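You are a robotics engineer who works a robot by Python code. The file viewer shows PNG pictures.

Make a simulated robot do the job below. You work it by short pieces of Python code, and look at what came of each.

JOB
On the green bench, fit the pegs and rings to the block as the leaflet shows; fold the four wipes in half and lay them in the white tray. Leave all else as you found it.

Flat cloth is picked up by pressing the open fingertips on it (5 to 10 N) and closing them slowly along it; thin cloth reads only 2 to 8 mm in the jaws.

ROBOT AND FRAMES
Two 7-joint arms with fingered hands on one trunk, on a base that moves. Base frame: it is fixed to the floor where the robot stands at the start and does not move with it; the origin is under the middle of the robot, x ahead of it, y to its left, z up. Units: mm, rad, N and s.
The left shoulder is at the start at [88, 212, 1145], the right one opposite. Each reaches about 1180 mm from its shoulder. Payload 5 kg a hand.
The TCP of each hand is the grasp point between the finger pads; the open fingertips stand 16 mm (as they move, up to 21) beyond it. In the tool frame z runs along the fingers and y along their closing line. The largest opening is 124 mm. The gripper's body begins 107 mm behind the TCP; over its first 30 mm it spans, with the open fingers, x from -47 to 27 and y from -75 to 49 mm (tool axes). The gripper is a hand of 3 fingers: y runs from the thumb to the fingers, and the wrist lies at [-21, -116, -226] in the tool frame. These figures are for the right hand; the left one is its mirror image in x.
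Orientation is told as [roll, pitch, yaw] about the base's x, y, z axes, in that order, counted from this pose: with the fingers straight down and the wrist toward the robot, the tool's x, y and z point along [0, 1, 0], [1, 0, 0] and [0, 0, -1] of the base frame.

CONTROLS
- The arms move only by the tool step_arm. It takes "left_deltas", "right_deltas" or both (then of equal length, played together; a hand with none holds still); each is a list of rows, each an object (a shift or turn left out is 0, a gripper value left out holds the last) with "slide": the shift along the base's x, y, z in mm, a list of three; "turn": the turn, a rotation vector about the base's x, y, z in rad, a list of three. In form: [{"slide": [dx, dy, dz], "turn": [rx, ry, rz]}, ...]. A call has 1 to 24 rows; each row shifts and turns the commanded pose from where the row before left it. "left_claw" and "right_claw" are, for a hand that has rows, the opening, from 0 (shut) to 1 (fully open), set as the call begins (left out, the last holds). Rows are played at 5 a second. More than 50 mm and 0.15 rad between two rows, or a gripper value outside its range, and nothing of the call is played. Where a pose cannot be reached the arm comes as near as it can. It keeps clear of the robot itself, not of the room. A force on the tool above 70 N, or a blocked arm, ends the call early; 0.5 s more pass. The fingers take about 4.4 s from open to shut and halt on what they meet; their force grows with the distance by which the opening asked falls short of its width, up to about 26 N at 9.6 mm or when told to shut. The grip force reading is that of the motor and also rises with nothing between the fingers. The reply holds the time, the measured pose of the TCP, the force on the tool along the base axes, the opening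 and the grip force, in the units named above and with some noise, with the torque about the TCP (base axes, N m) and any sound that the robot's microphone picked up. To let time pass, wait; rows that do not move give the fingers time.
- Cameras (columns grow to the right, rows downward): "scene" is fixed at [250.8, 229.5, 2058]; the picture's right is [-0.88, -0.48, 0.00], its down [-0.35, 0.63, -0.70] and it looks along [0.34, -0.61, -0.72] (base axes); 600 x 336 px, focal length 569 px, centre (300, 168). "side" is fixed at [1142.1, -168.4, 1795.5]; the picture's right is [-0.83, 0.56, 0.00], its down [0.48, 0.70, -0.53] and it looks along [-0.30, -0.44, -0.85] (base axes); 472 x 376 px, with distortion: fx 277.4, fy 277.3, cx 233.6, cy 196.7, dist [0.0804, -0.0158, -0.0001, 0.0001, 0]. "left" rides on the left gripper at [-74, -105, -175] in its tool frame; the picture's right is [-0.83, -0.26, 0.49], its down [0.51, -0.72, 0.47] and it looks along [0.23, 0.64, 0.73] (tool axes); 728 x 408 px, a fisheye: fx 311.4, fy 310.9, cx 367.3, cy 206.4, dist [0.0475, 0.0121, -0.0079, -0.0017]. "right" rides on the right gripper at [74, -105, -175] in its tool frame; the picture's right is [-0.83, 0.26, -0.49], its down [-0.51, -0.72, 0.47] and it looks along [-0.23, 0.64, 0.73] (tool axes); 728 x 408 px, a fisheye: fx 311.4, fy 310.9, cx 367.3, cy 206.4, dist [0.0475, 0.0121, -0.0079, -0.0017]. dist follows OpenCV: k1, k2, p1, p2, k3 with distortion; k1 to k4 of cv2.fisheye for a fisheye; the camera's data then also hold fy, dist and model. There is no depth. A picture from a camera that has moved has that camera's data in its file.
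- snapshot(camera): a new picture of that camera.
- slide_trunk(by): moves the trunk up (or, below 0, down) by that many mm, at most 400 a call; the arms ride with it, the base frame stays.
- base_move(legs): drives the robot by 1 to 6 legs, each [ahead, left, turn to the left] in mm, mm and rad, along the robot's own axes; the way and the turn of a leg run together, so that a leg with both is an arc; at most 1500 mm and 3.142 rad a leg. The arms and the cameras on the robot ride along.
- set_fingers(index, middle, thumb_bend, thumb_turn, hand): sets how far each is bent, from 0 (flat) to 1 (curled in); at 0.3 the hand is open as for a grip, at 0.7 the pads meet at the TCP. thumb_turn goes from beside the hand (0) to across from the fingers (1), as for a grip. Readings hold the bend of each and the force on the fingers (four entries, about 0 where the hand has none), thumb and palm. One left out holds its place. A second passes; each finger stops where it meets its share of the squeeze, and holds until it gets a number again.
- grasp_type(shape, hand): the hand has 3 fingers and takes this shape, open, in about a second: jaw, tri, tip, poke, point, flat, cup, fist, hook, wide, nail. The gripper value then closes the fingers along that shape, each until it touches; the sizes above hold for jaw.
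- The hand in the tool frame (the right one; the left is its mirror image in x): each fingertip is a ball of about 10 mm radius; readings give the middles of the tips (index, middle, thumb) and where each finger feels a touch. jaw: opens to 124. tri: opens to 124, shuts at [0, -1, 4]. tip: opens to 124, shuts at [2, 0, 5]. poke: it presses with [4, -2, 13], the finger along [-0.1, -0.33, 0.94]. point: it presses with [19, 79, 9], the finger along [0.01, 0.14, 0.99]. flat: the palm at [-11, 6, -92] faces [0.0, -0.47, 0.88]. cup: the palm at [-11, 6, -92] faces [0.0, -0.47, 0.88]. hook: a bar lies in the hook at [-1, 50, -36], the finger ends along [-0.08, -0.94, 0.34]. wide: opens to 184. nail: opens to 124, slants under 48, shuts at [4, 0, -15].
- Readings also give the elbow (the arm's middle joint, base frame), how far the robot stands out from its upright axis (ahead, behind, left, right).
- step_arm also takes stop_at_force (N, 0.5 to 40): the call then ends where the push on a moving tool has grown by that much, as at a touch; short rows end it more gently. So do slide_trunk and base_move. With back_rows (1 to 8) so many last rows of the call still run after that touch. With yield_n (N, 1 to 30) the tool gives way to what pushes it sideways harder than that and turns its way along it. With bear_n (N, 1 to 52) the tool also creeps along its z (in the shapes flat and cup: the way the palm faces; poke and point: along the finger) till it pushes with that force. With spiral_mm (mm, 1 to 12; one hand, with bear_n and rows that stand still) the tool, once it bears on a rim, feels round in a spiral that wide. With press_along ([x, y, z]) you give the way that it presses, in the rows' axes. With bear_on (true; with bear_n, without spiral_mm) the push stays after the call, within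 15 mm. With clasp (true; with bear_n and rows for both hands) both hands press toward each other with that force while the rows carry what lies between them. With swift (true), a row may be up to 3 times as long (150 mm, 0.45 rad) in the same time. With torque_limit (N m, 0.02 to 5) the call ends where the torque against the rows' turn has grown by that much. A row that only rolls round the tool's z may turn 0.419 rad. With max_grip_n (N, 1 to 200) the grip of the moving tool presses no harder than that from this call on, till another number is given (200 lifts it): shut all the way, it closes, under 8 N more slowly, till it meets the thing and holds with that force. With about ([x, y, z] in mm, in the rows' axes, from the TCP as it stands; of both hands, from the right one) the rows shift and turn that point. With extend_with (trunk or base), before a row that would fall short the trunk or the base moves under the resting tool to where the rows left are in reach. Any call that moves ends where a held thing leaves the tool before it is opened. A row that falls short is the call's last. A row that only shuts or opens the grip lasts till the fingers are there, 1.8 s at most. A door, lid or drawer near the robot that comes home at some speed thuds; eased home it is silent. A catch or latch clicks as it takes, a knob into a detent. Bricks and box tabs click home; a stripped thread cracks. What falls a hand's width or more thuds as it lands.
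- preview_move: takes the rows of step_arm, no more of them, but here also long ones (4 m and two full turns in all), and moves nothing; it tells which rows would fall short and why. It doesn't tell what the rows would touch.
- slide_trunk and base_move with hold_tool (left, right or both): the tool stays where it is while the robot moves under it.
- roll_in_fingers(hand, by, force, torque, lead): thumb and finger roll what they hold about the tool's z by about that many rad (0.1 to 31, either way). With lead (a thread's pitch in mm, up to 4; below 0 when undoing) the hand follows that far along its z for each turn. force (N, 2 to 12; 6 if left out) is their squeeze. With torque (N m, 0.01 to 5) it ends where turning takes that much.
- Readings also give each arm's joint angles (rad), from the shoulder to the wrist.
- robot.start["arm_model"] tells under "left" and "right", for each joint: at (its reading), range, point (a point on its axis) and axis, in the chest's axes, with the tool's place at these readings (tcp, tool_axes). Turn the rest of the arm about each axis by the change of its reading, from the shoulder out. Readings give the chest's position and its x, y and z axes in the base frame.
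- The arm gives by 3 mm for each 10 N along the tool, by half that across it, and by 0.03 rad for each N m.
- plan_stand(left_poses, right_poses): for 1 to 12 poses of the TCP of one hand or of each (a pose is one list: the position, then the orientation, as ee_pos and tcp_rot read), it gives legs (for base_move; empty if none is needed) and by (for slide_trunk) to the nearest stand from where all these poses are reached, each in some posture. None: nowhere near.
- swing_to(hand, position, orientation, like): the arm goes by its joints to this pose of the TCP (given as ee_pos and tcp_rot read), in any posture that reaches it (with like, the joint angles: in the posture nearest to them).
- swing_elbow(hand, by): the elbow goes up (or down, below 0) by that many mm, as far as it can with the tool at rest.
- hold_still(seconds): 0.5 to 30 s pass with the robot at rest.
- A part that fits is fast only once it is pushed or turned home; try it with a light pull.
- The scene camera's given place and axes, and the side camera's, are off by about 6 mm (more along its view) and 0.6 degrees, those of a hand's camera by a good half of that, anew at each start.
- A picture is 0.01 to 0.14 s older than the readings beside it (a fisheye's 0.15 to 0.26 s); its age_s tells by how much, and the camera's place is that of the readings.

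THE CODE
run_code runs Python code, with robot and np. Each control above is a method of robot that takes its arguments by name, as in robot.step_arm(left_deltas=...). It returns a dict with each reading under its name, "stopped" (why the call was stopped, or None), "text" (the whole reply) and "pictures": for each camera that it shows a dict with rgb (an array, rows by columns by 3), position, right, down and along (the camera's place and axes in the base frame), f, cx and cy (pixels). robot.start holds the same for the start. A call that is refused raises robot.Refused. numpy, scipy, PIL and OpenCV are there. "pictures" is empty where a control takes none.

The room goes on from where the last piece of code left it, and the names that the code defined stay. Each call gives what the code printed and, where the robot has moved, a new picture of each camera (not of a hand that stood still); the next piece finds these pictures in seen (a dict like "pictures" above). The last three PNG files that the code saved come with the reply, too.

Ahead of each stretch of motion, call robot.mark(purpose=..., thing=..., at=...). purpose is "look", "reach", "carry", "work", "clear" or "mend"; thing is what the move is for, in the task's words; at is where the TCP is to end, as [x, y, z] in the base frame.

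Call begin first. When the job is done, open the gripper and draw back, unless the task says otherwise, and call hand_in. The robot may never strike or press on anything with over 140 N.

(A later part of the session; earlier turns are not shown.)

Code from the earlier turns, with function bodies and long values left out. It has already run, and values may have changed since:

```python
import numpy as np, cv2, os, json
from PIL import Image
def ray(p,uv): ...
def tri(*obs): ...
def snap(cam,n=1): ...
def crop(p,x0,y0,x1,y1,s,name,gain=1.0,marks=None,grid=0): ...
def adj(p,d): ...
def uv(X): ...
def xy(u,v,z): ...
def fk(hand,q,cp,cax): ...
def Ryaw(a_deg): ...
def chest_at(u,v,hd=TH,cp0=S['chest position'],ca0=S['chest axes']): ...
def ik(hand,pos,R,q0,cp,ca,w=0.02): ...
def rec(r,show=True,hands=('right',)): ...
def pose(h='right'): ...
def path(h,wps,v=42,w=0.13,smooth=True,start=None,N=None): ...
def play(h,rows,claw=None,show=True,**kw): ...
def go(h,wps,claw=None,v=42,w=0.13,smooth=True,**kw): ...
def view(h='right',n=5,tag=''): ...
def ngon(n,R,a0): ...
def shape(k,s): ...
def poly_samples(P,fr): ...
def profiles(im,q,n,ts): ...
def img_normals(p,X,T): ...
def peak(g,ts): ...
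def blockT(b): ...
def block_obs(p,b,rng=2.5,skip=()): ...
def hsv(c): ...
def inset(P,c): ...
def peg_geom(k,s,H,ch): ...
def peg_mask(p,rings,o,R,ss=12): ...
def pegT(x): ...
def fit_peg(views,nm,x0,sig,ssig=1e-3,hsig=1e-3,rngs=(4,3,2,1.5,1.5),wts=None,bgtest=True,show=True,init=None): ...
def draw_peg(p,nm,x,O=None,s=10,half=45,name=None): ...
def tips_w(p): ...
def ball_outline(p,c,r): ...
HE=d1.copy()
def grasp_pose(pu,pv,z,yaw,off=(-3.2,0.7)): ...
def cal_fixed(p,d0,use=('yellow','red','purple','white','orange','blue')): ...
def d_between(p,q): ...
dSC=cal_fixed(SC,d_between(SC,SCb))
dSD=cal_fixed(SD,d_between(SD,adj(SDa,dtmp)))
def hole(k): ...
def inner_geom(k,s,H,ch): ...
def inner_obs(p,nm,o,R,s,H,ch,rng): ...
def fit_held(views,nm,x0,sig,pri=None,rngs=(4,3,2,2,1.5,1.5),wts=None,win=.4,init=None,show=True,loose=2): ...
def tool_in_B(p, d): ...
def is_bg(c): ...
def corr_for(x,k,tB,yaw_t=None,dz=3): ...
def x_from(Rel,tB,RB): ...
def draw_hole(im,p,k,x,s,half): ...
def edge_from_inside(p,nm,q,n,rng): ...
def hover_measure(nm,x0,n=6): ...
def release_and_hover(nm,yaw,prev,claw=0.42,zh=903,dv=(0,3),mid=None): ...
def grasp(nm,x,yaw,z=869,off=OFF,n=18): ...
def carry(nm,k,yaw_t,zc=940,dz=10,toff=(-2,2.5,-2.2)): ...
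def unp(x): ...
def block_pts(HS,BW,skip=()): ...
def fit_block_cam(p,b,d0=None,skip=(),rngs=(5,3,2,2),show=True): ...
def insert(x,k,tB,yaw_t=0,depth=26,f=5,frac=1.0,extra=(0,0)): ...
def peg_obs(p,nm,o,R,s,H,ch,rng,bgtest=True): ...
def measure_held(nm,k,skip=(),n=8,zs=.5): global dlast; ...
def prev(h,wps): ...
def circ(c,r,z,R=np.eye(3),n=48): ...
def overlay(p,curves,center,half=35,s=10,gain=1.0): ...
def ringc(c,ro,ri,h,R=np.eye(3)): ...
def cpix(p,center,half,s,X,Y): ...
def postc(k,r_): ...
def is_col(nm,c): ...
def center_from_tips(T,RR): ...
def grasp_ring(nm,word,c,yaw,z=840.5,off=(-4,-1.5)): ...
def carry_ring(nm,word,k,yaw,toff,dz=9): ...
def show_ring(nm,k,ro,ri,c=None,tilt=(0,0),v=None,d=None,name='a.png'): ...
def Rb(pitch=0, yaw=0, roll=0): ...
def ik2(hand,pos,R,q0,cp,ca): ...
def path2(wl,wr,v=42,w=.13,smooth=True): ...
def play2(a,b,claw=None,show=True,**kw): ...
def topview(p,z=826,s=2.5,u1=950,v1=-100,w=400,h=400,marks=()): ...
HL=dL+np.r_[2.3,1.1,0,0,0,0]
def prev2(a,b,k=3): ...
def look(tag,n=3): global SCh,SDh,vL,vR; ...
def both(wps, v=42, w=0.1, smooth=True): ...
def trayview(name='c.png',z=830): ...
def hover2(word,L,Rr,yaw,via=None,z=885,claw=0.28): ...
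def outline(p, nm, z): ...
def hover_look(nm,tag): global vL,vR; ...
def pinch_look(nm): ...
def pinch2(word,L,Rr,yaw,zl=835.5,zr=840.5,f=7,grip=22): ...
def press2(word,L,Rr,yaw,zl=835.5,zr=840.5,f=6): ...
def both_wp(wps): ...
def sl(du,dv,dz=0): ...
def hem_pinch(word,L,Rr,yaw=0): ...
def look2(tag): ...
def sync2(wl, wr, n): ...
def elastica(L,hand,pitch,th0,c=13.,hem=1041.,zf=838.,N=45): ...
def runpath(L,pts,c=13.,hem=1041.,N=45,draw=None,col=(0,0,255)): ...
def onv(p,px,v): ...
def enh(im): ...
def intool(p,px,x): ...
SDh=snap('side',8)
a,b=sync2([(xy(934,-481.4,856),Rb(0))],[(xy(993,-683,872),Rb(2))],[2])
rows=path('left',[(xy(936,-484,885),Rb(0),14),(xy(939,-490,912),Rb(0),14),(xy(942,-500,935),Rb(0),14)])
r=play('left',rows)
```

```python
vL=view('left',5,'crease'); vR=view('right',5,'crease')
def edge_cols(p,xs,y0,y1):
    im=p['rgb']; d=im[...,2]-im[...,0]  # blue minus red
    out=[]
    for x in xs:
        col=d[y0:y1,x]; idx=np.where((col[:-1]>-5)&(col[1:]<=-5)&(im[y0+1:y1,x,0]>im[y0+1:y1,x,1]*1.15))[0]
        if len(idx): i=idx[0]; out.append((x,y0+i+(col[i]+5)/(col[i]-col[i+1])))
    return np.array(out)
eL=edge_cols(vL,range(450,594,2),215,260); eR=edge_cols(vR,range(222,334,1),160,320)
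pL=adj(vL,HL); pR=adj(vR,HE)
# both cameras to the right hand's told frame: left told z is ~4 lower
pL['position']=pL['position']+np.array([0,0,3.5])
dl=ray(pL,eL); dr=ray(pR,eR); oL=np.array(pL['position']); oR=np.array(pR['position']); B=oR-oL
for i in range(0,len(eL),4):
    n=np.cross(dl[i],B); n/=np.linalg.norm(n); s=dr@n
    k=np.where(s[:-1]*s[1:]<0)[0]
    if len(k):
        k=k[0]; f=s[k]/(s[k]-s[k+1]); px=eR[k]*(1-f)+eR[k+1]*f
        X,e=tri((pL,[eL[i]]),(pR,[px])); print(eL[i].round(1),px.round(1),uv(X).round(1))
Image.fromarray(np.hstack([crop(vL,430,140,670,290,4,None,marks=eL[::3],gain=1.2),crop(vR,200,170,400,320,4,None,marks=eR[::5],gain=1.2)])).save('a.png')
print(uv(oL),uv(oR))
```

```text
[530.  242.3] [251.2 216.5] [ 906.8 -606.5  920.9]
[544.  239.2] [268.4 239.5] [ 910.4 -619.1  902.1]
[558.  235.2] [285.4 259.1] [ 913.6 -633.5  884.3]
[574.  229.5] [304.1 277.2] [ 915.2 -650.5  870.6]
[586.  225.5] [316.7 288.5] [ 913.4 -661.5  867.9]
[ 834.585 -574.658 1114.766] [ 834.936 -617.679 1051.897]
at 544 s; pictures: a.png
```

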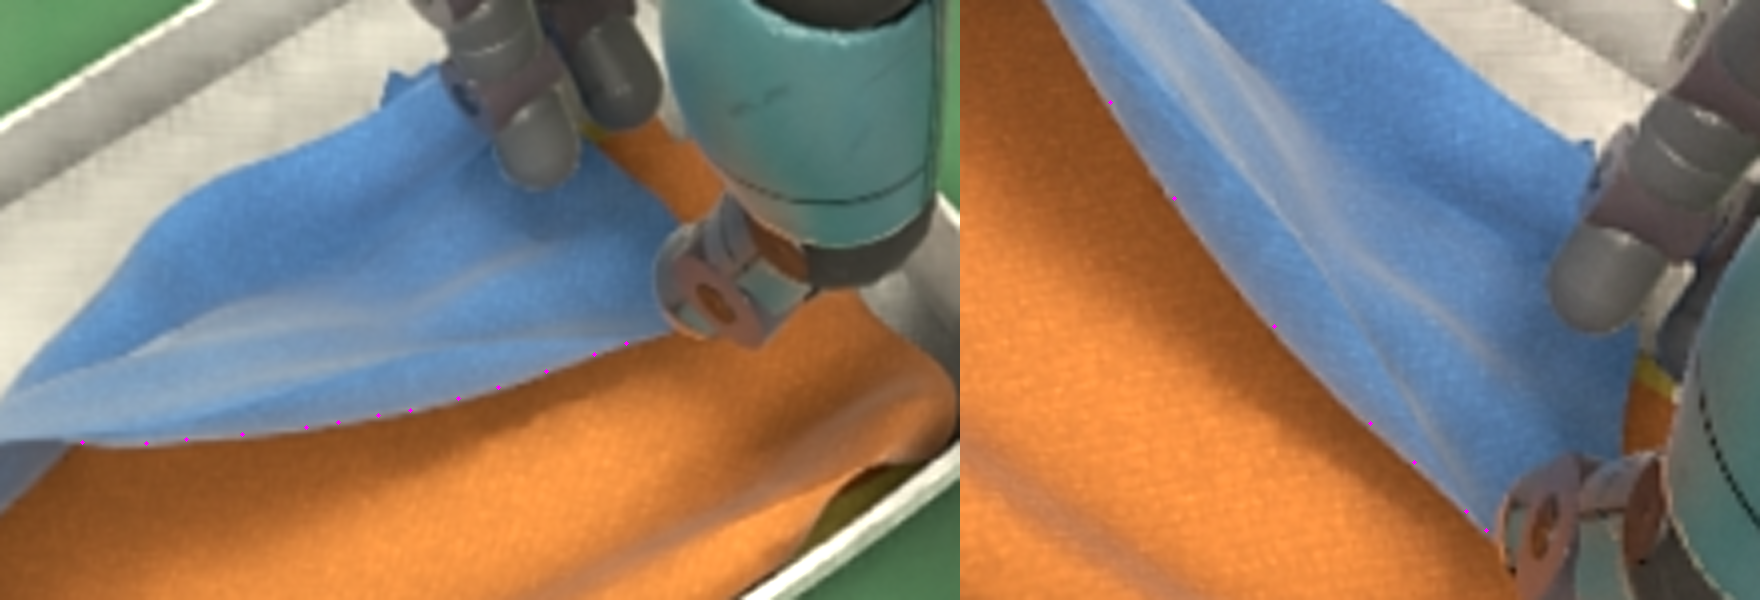

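```python
SCh=snap('scene',8); pS=adj(SCh,dSC); print(uv(pS['position']), uv(adj(SDh,dSD)['position']))
eS=edge_cols(SCh,range(301,319),155,175); print(eS.round(1).tolist())
def match(pa,ea,pb,eb,step=1):
    dl=ray(pa,ea); dr=ray(pb,eb); B=np.array(pb['position'])-np.array(pa['position'])
    for i in range(0,len(ea),step):
        n=np.cross(dl[i],B); n/=np.linalg.norm(n); s=dr@n
        k=np.where(s[:-1]*s[1:]<0)[0]
        if len(k):
            k=k[0]; f=s[k]/(s[k]-s[k+1]); px=eb[k]*(1-f)+eb[k+1]*f
            X,e=tri((pa,[ea[i]]),(pb,[px])); print(ea[i].round(1),px.round(1),uv(X).round(1))
match(pS,eS,pR,eR); print(); match(pS,eS,pL,eL)
crop(SCh,285,140,335,180,20,'a.png',marks=eS,grid=5);
```

```text
[ 215.474  273.445 2041.59 ] [1150.185   59.484 1799.617]
[[302.0, 166.5], [303.0, 166.3], [305.0, 165.6], [306.0, 165.3], [308.0, 164.4], [310.0, 163.3], [311.0, 162.8], [312.0, 162.3], [314.0, 161.4], [315.0, 161.1], [316.0, 160.5]]
[302.  166.5] [273.2 245.5] [ 927.2 -624.1  864.6]
[303.  166.3] [276.9 249.8] [ 926.3 -627.6  863.5]
[305.  165.6] [284.4 258.1] [ 924.6 -634.8  861.6]
[306.  165.3] [288.2 262.2] [ 923.7 -638.3  860.7]
[308.  164.4] [295.7 269.6] [ 921.7 -645.1  860.5]
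[310.  163.3] [303.7 276.8] [ 919.7 -652.   860.6]
[311.  162.8] [307.6 280.3] [ 918.6 -655.2  861.1]
[312.  162.3] [311.7 283.9] [ 917.7 -658.8  861. ]
[314.  161.4] [319.8 291.4] [ 916.  -666.1  860.1]
[315.  161.1] [324.  295.3] [ 915.5 -670.3  858.4]
[316.  160.5] [327.3 298.7] [ 913.9 -673.   859.6]

[302.  166.5] [536.4 241.1] [ 923.8 -619.8  870.3]
[303.  166.3] [540.9 240. ] [ 923.1 -623.6  868.8]
[305.  165.6] [549.6 237.7] [ 921.8 -631.2  866.3]
[306.  165.3] [554.  236.4] [ 921.2 -635.1  864.9]
[308.  164.4] [562.5 233.6] [ 919.9 -642.8  863.4]
[310.  163.3] [570.9 230.6] [ 918.4 -650.3  862.8]
[311.  162.8] [575.1 229.1] [ 917.5 -653.8  862.9]
[312.  162.3] [579.2 227.7] [ 916.7 -657.5  862.6]
[314.  161.4] [587.4 225. ] [ 915.1 -665.   861.4]
at 544 s; pictures: a.png
```

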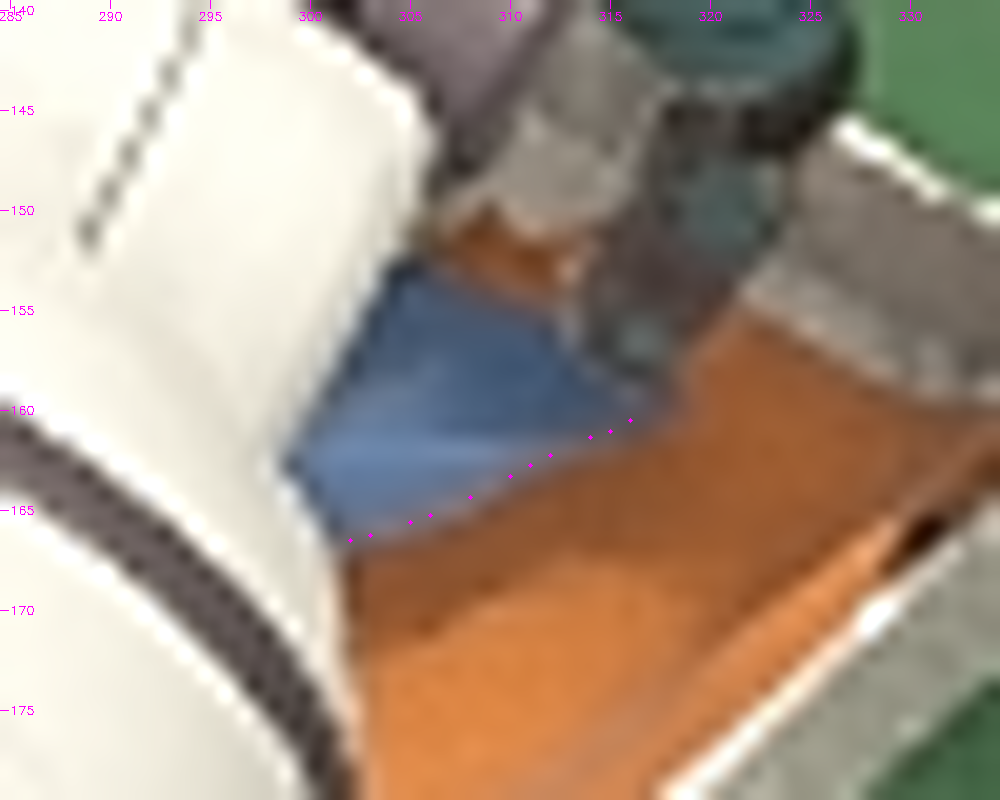

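```python
robot.mark(purpose='mend',thing='blue wipe',at=list(xy(925,-657,855)))
rows=path('right',[(xy(926,-676,879),Rb(0),10),(xy(925,-659,868),Rb(0),10),(xy(925,-657,855),Rb(0),6)])
print(robot.preview_move(right_deltas=rows)['text'][:300])
r=play('right',rows)
r=play('right',[{}]*6,claw=0.0,max_grip_n=22)
print(r['right_fingertips'])
look2('right crease pinch')
```

```text
every row is in reach
right fingertips at the last pose, as now bent (base frame): [[806.0, -817.0, 850.0], [801.0, -842.0, 850.0], [760.0, -817.0, 851.0]]
t 545.5 stopped None
  right uvz [ 924.9 -657.4  854.8] rpy [ 0.   0.1 -0.1] F [0.2, 0.3, 0.2] w 25.2 g 0.1 elb [ 434. -915. 1081.]
t 548.6 stopped None
  right uvz [ 925.1 -657.5  855.4] rpy [ 0.   0.1 -0.1] F [0.4, 0.2, 0.8] w 0.0 g 21.3 elb [ 436. -915. 1082.]
[[10.8, 4.1, 5.8], [-16.4, 3.3, 4.2], [0.7, -9.9, 5.4]]
at 549 s; pictures: scene, right, side, b.png, a.png, c.png
```

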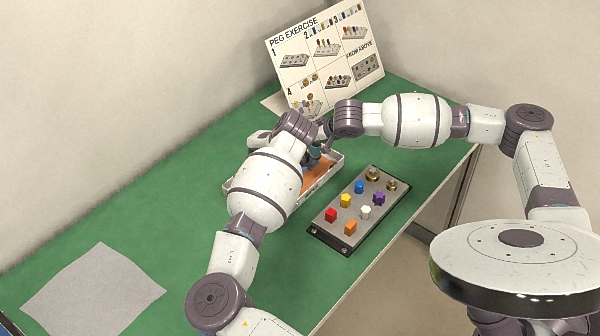

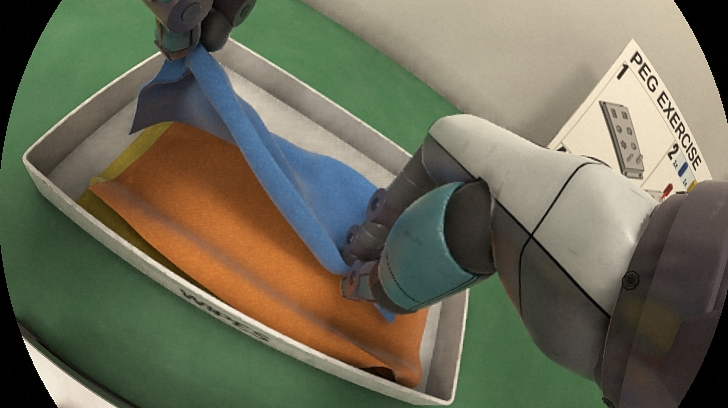

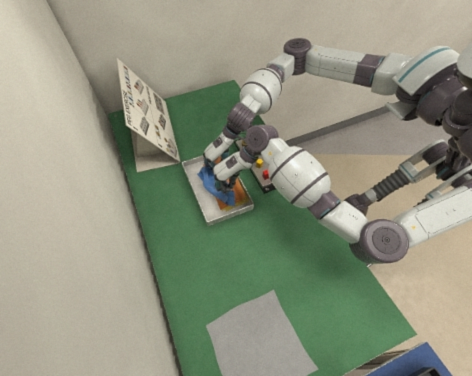

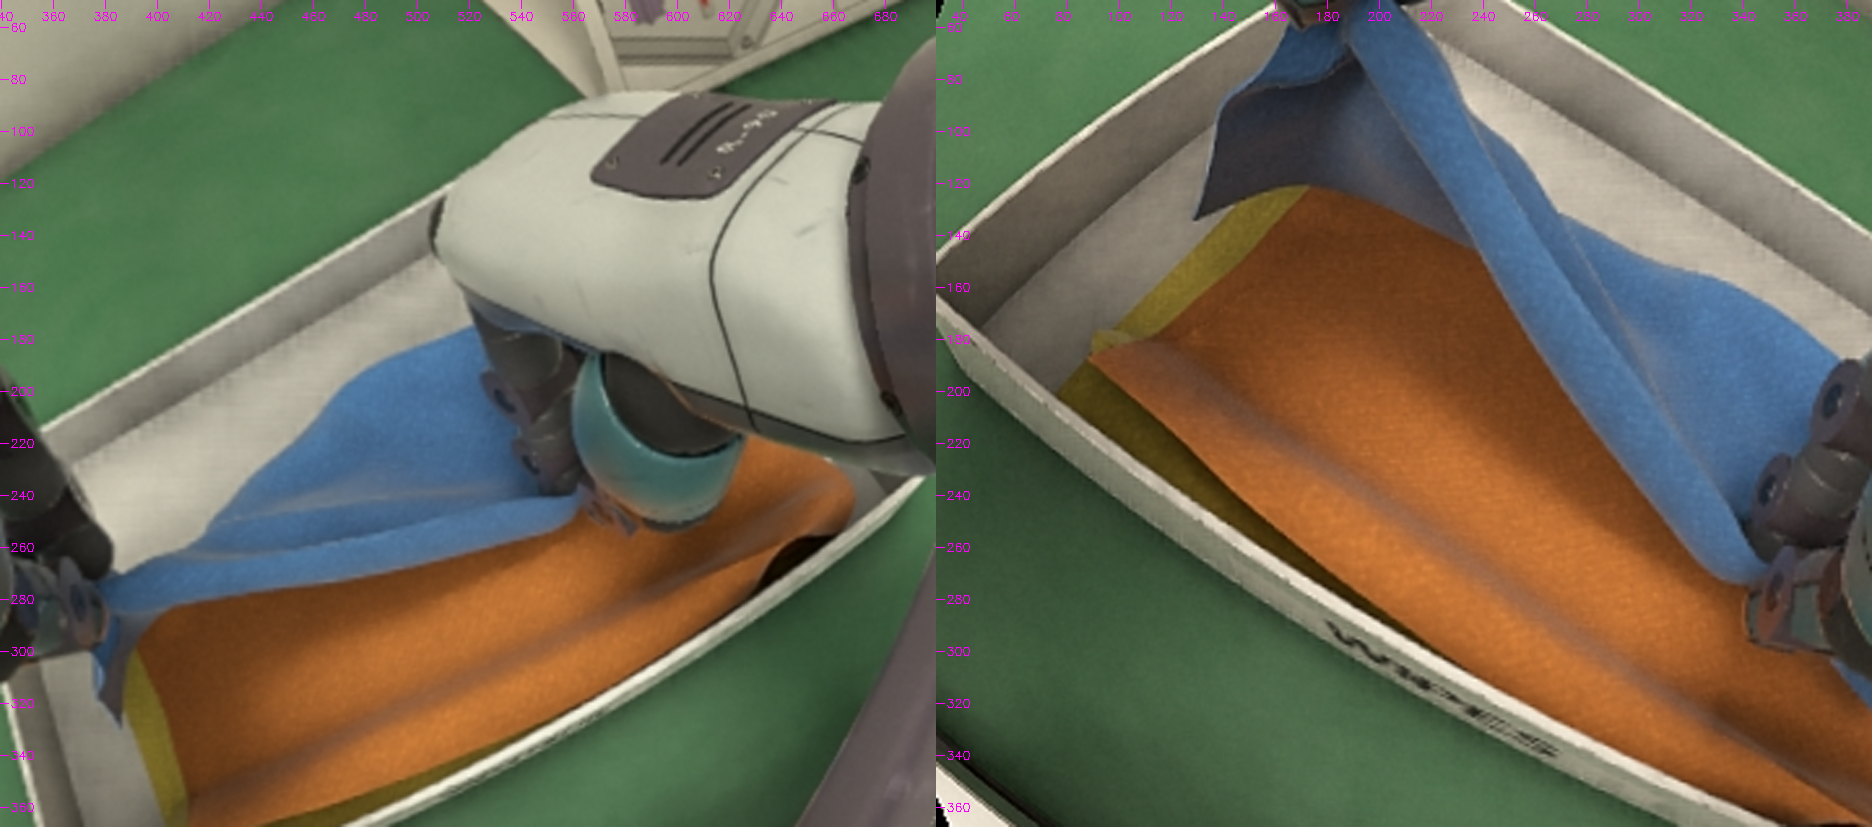

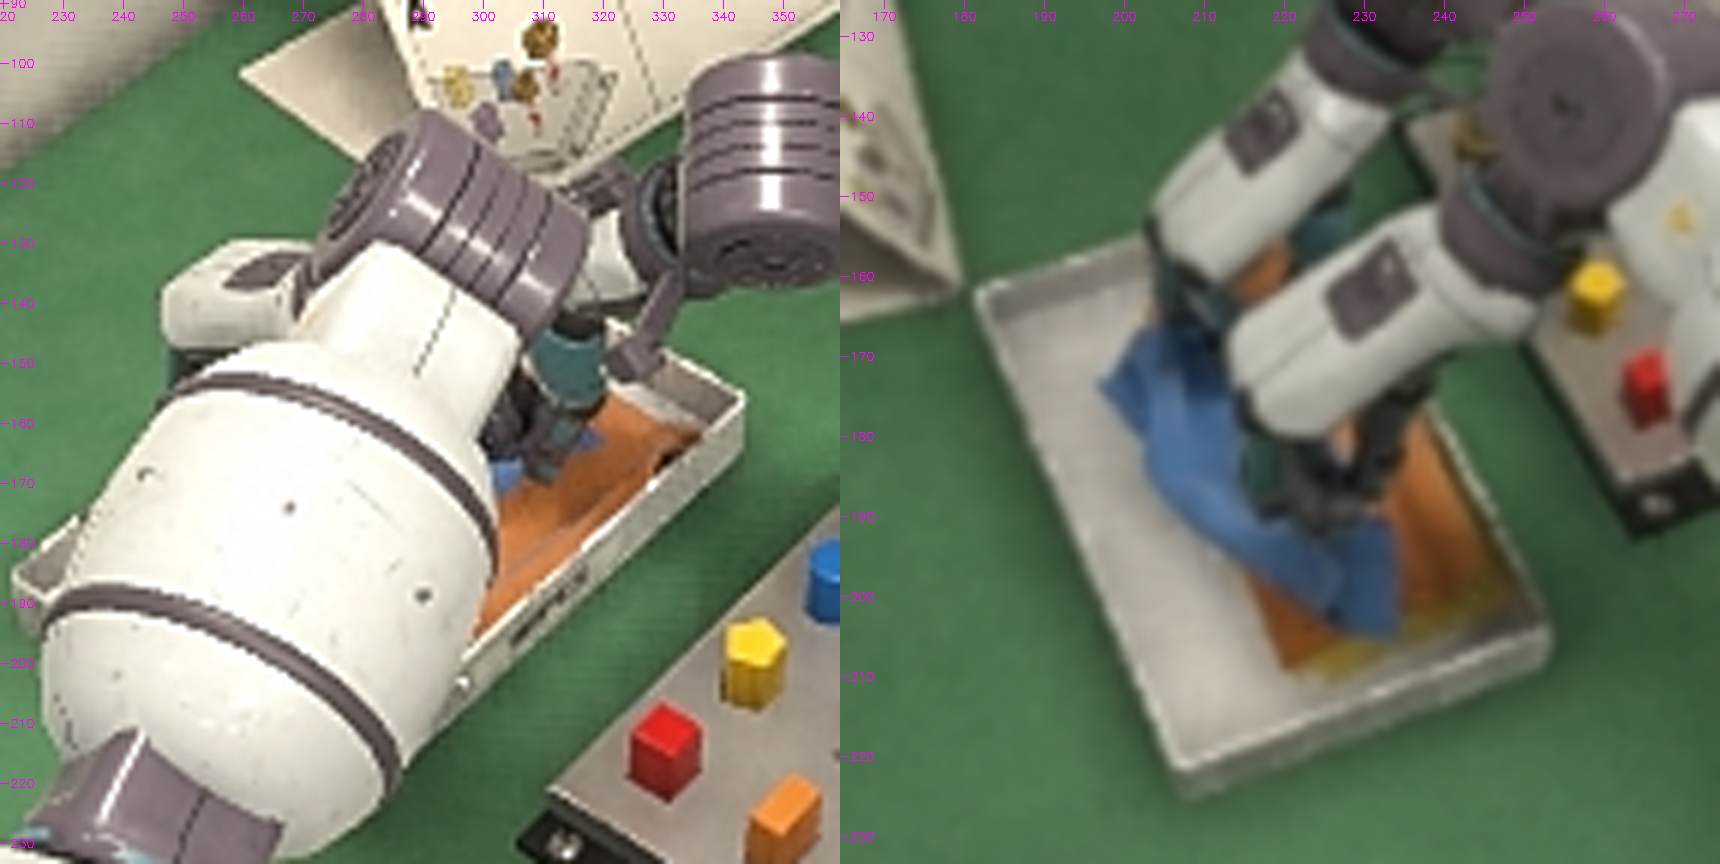

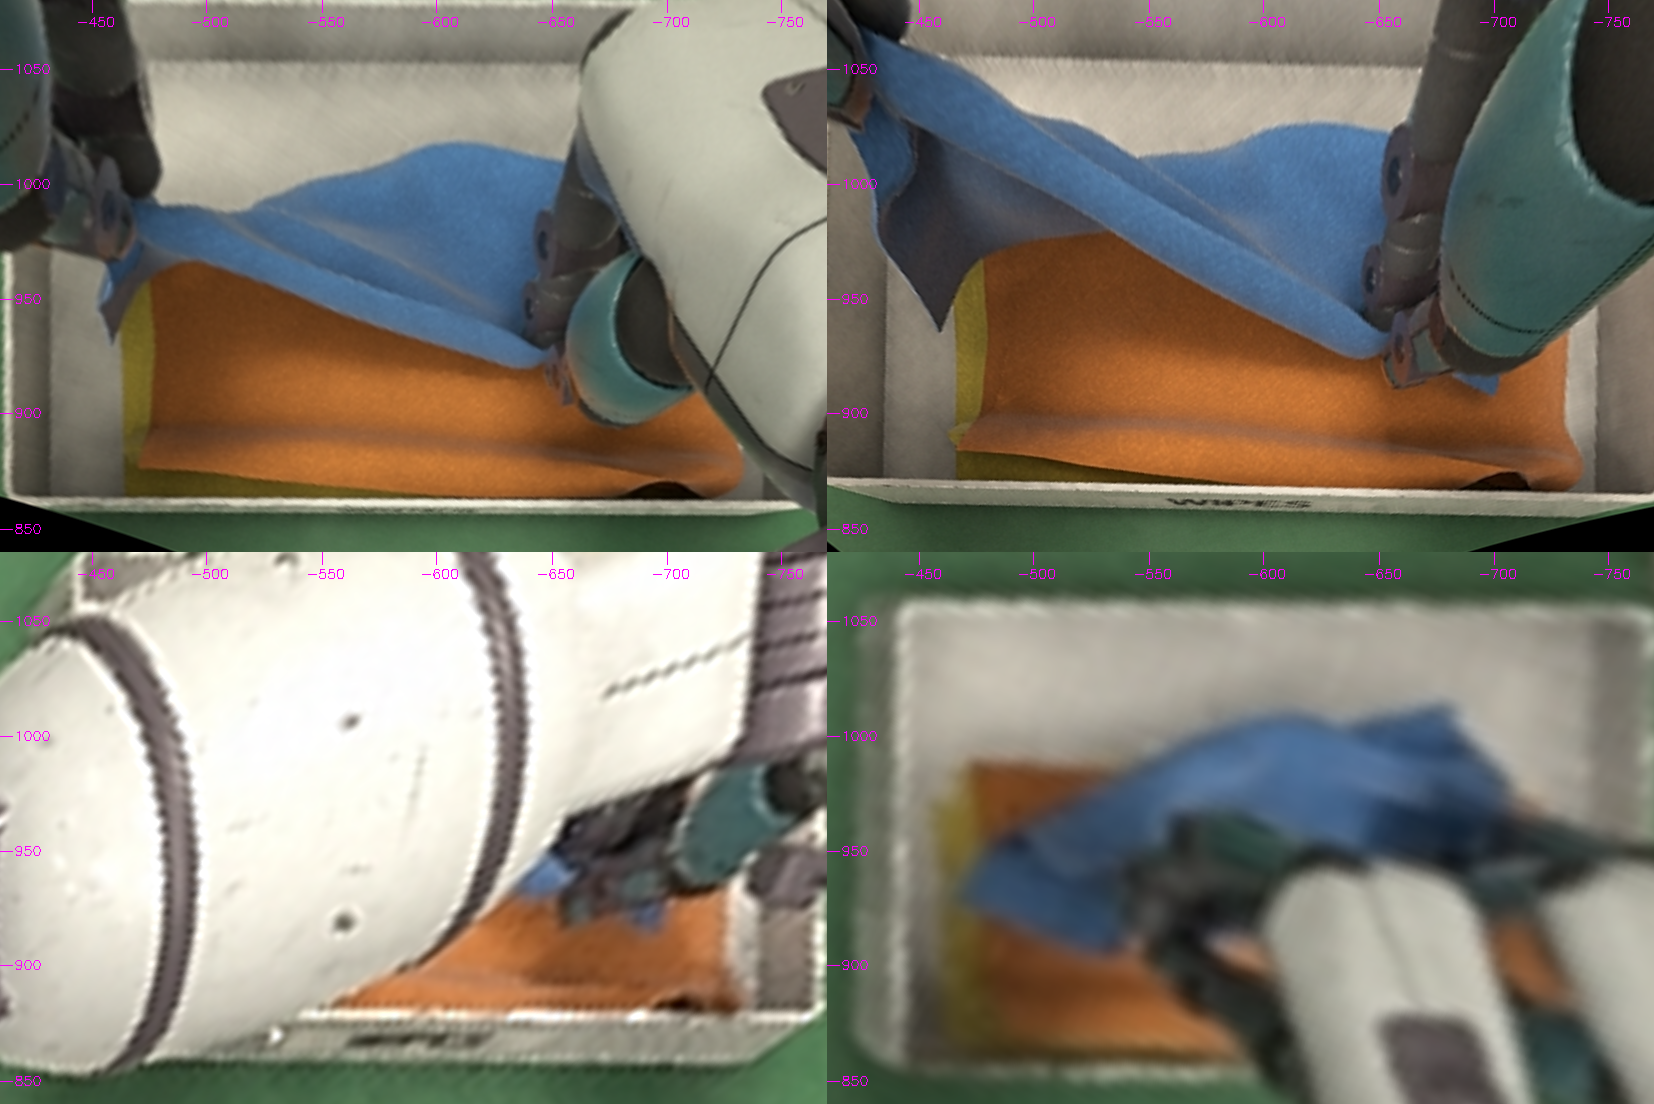

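```python
robot.mark(purpose='mend',thing='blue wipe',at=list(xy(945,-668,945)))
a,b=sync2([(xy(942,-499,936),Rb(0,0,-2)),(xy(944,-496,944),Rb(0,0,-5)),(xy(946,-493,962),Rb(0,0,-6))],
          [(xy(927,-661,870),Rb(0,0,2)),(xy(936,-667,910),Rb(0,0,5)),(xy(945,-667,950),Rb(0,0,6))],[3,3,3])
prev2(a,b); r=play2(a,b)
print(r['left_fingertips'],r['right_fingertips'])
look('lifted blue',2)
```

```text
11 every row is in reach
left fingertips at the last pose, as now bent (base frame): [[837.0, -670.0, 957.0], [839.0, -650.0, 956.0], [824.0, -659.0, 957.0]]
right fingertips at the last pose, as now bent (base frame): [[807.0, -824.0, 945.0], [800.0, -851.0, 944.0], [791.0, -833.0, 945.0]]
t 551.3 stopped None
  left uvz [ 945.9 -492.8  962.4] rpy [-5.9 -0.2 -0.2] F [-0.5, 0.0, 1.1] w 0.0 g 21.8 elb [ 670.  -50. 1070.]
  right uvz [ 945.2 -666.7  949.1] rpy [6.1 0.  0.2] F [0.2, -0.1, 0.2] w 0.0 g 21.9 elb [ 441. -916. 1107.]
[[-4.9, 4.1, 4.9], [14.9, 3.2, 4.0], [3.4, -11.6, 3.5]] [[9.9, 4.5, 4.9], [-16.0, 2.8, 3.9], [0.7, -9.9, 5.4]]
at 552 s; pictures: scene, right, left, side, a.png, b.png
```

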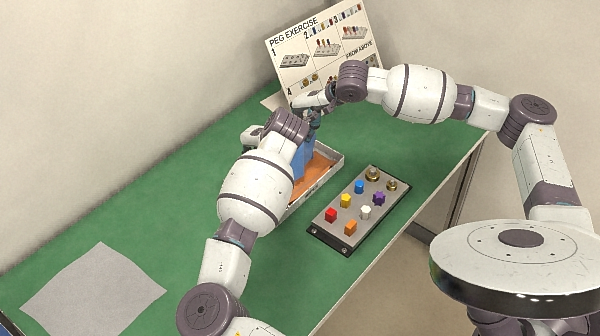

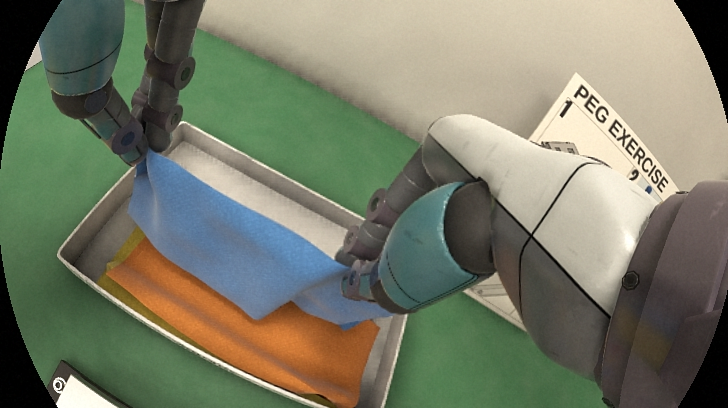

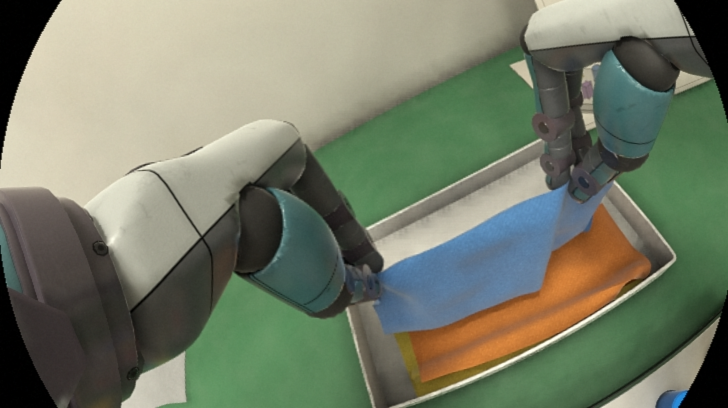

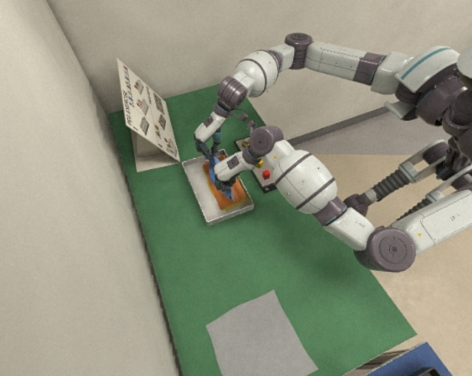

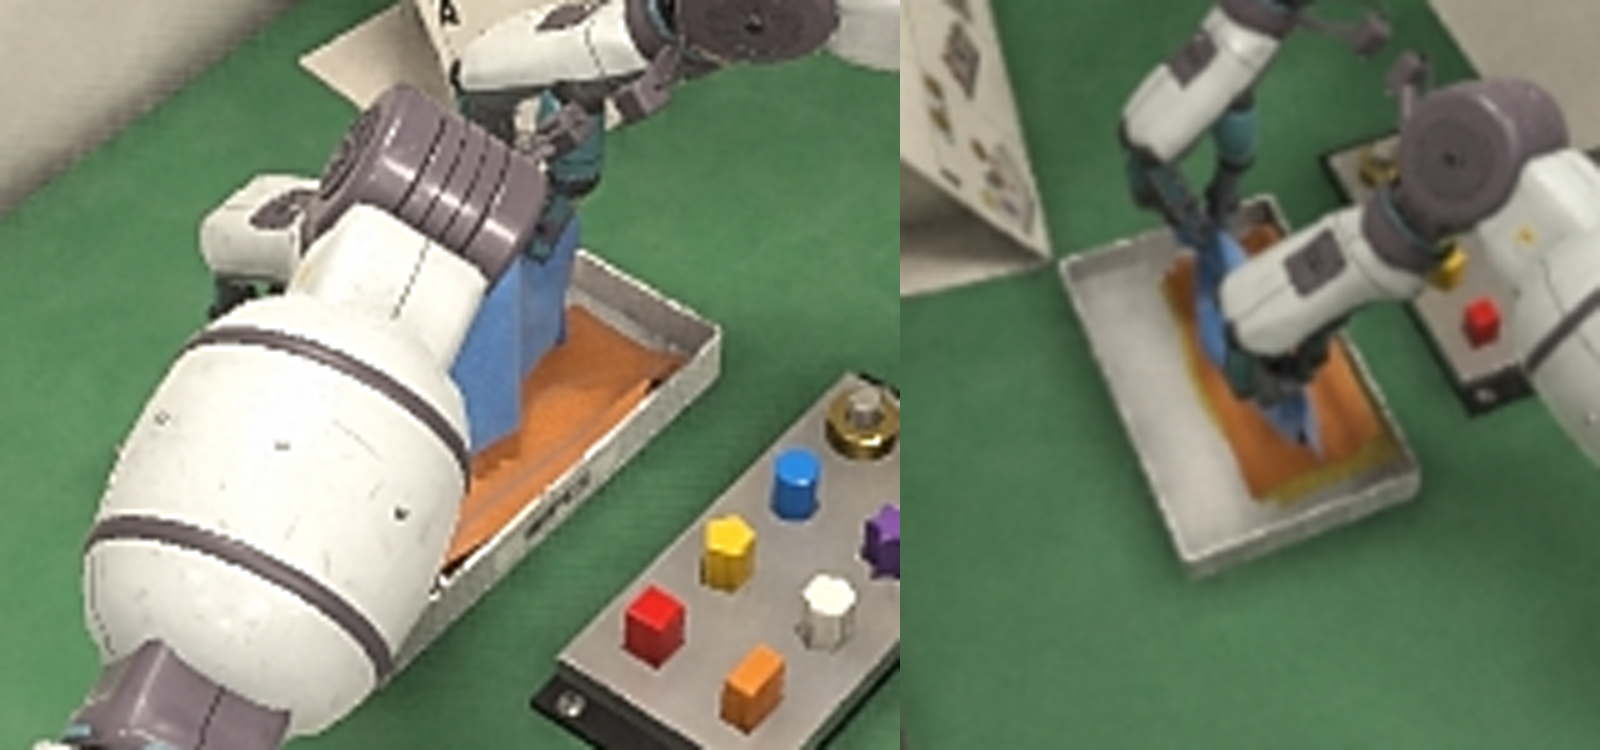

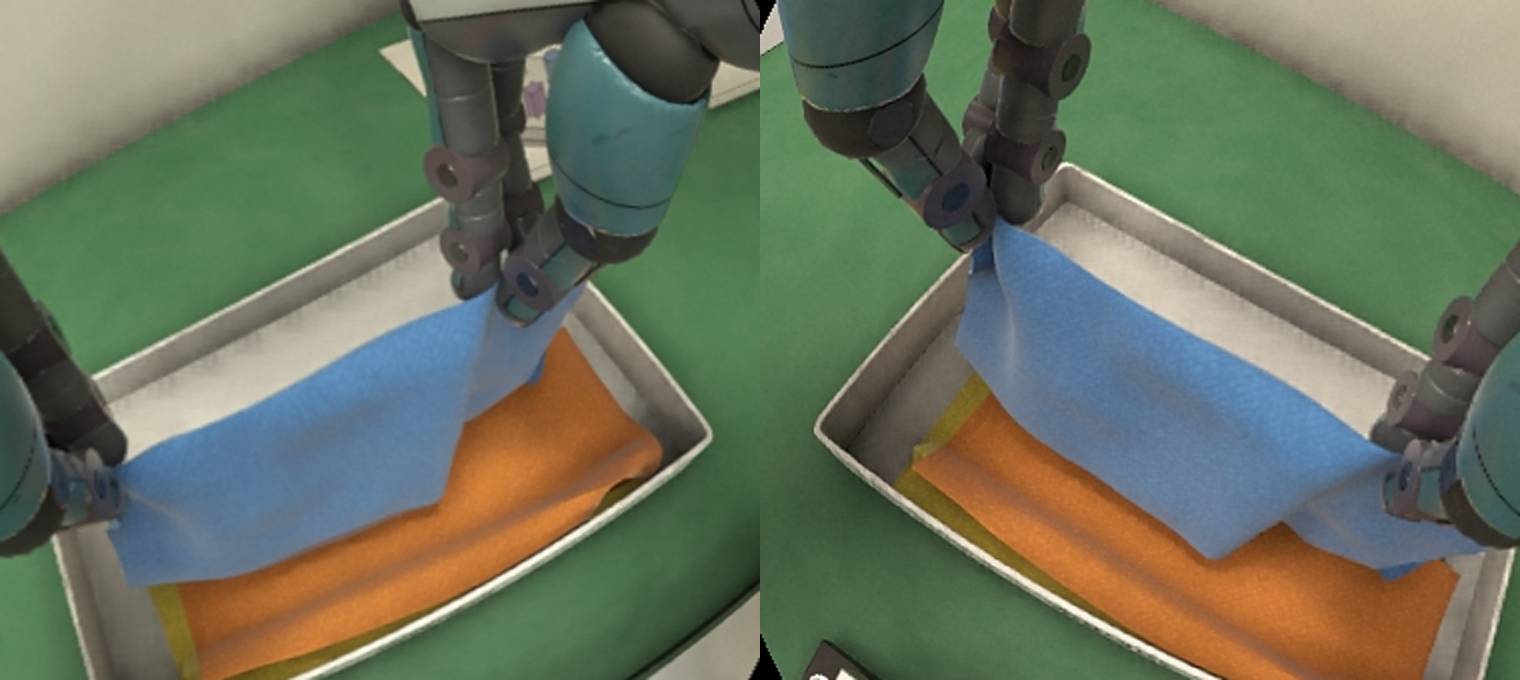

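```python
def bothr(wps,half=87.3,roll=6,v=42,w=.1,smooth=True):
    wl=[(xy(q[0],q[1]+half,q[2]-2),Rb(q[3],0,-roll),q[4]) for q in wps]
    wr=[(xy(q[0],q[1]-half,q[2]+2),Rb(q[3],0,roll),q[4]) for q in wps]
    return path2(wl,wr,v,w,smooth)
robot.mark(purpose='mend',thing='blue wipe',at=list(xy(925,-345,1012)))
a,b=bothr([(945,-580,1000,0,14),(943,-572,1035,0,14),(935,-480,1040,0,24),(925,-300,1030,0,28),(925,-258,1010,0,16)])
prev2(a,b); r=play2(a,b)
print(r['left_fingertips'],r['right_fingertips'])
vL=view('left',3,'hang'); vR=view('right',3,'hang'); SCh=snap('scene',4); SDh=snap('side',4)
Image.fromarray(np.hstack([crop(SCh,130,130,290,290,5,None,grid=20),crop(SDh,170,160,290,293,6,None,grid=20)[:800]  if False else cv2.resize(crop(SDh,170,160,290,280,6,None,grid=20),(800,800))])).save('a.png')
Image.fromarray(np.hstack([crop(vL,320,100,660,400,2.6,None,grid=20),crop(vR,70,100,410,400,2.6,None,grid=20)])).save('b.png')
```

```text
22 every row is in reach
left fingertips at the last pose, as now bent (base frame): [[878.0, -350.0, 1003.0], [881.0, -331.0, 1002.0], [865.0, -339.0, 1003.0]]
right fingertips at the last pose, as now bent (base frame): [[848.0, -505.0, 1009.0], [841.0, -531.0, 1007.0], [832.0, -513.0, 1008.0]]
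t 556.8 stopped None
  left uvz [ 924.3 -171.3 1007.8] rpy [-6.  -0.1 -0.2] F [-0.6, -0.3, 1.2] w 0.0 g 22.6 elb [ 569.  212. 1072.]
  right uvz [ 924.8 -345.5 1012.3] rpy [ 6.  -0.1  0.1] F [-0.2, 0.3, 0.0] w 0.0 g 22.4 elb [ 598. -766. 1131.]
[[-4.5, 4.6, 4.7], [15.2, -0.1, 4.0], [4.0, -9.4, 3.3]] [[9.9, 4.5, 4.9], [-16.0, 2.8, 3.9], [0.7, -9.9, 5.4]]
at 558 s; pictures: scene, right, left, side, a.png, b.png
```

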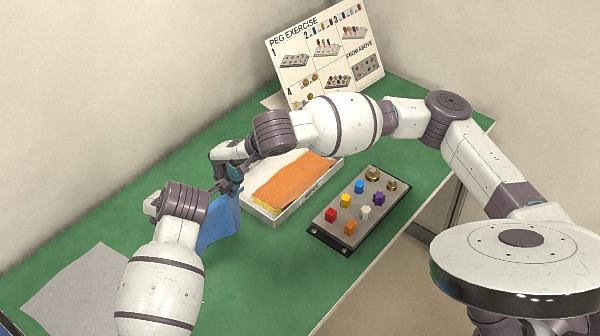

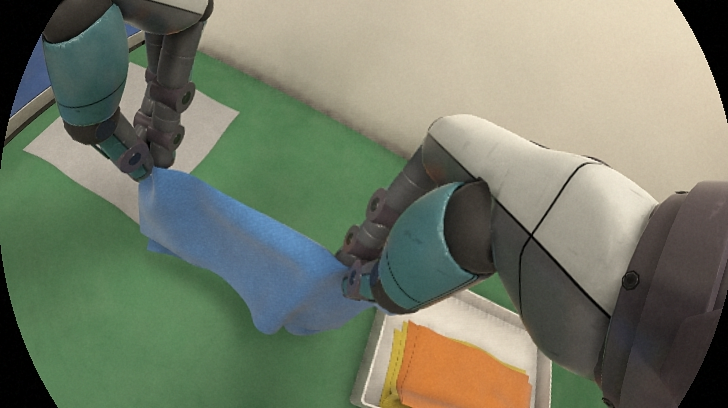

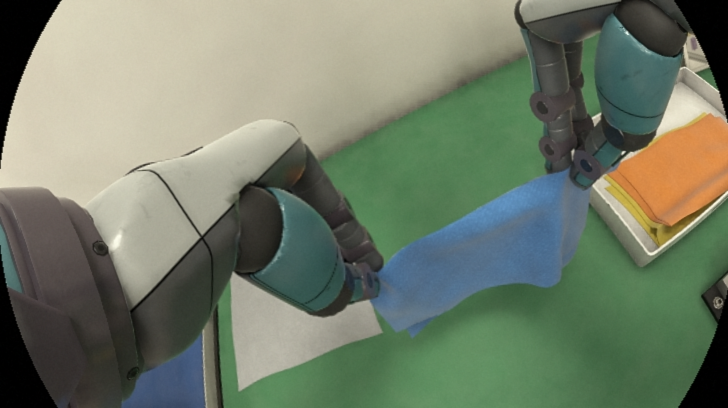

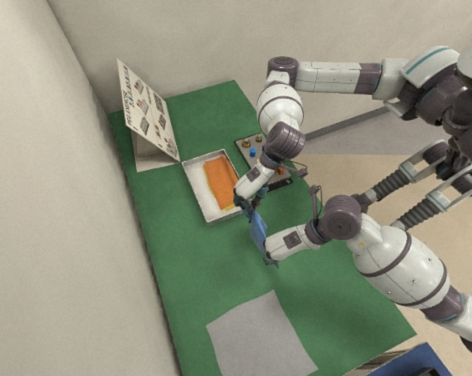

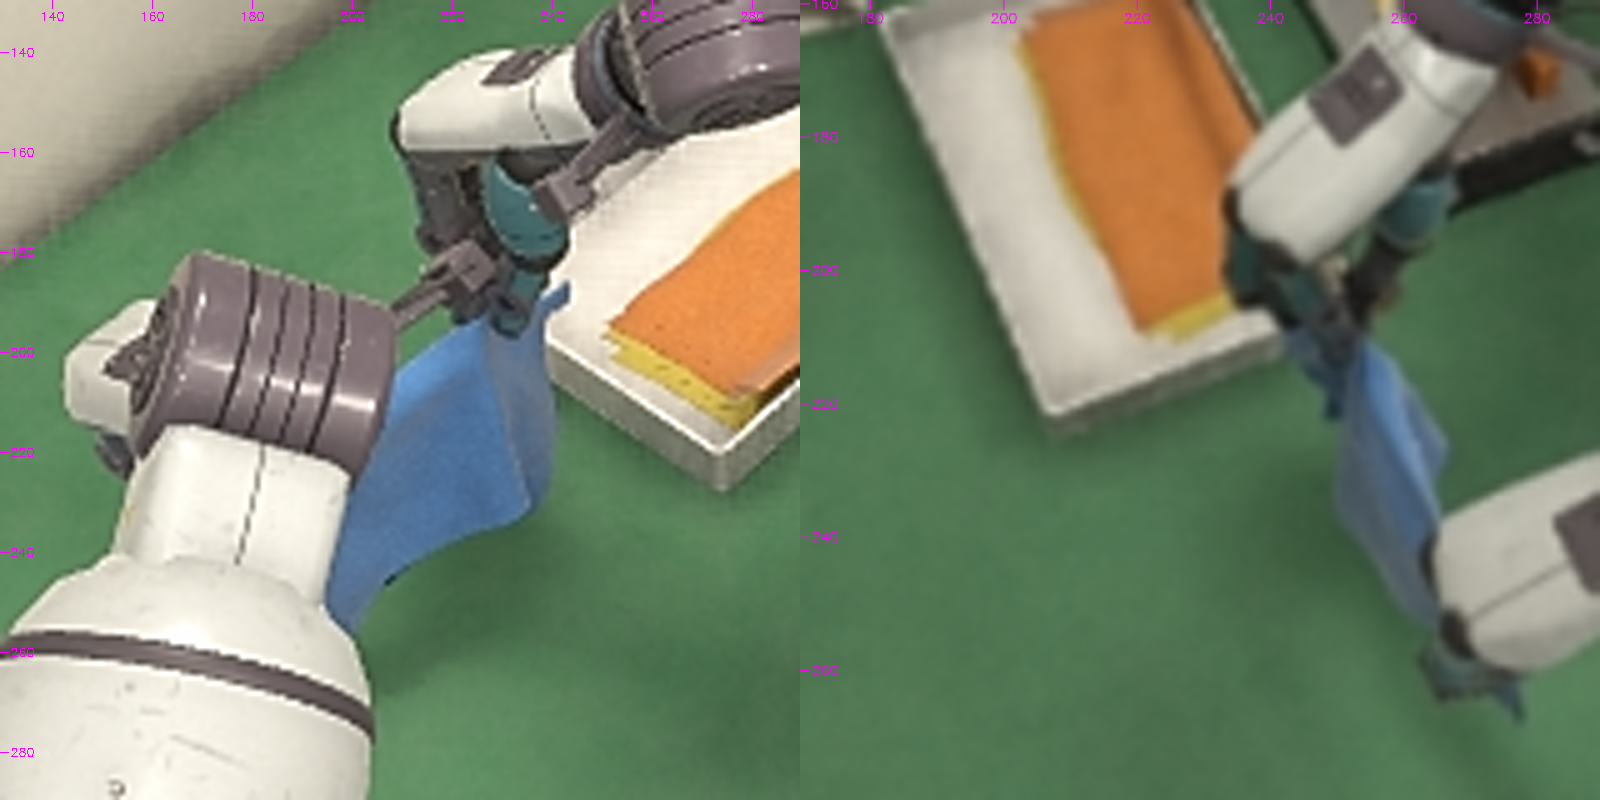

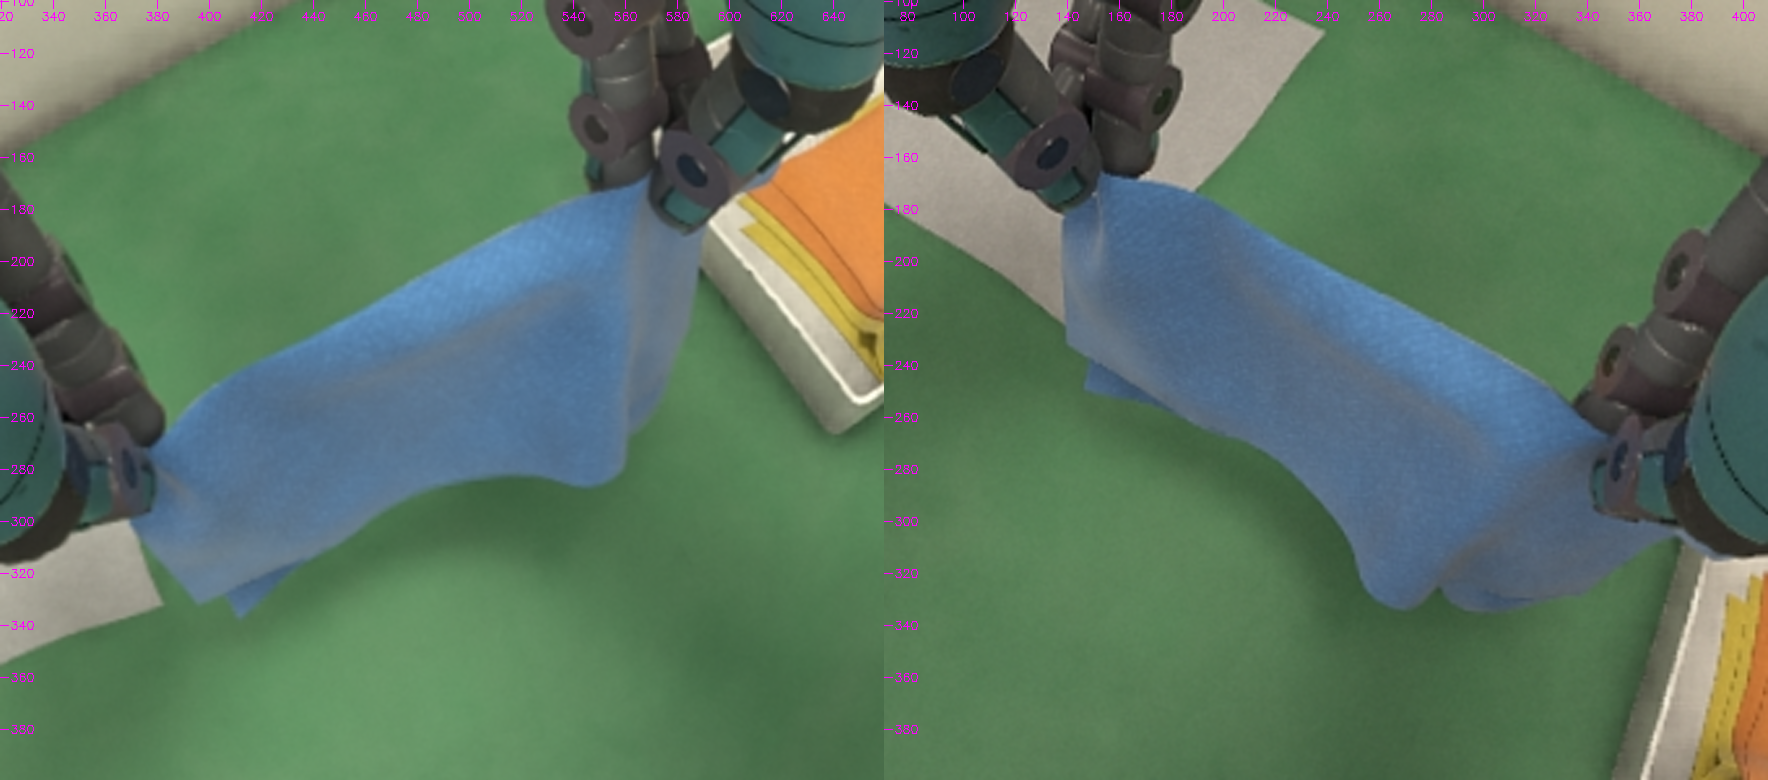

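```python
pL=adj(vL,HL); pR=adj(vR,HE); pL['position']=pL['position']+np.array([0,0,3.5])
for nm,a_,b_ in (('near left corner',(395.5,331.5),(139.5,232)),('far left corner',(412,337),(146.5,249)),('pleat',(550,286),(272,334))):
    X,e=tri((pL,[a_]),(pR,[b_])); print(nm,uv(X).round(1),e)
Image.fromarray(np.hstack([crop(vL,500,130,640,300,6,None,grid=20,gain=1.2),crop(vR,240,220,420,390,6,None,grid=20,gain=1.2)])).save('b.png')
crop(SDh,230,195,290,275,12,'a.png',grid=10);
```

```text
near left corner [ 912.2 -146.6  886. ] [1.1, 1.1]
far left corner [ 904.3 -157.8  871.4] [1.5, 1.5]
pleat [ 894.1 -315.1  844.4] [1.0, 1.0]
at 558 s; pictures: b.png, a.png
```

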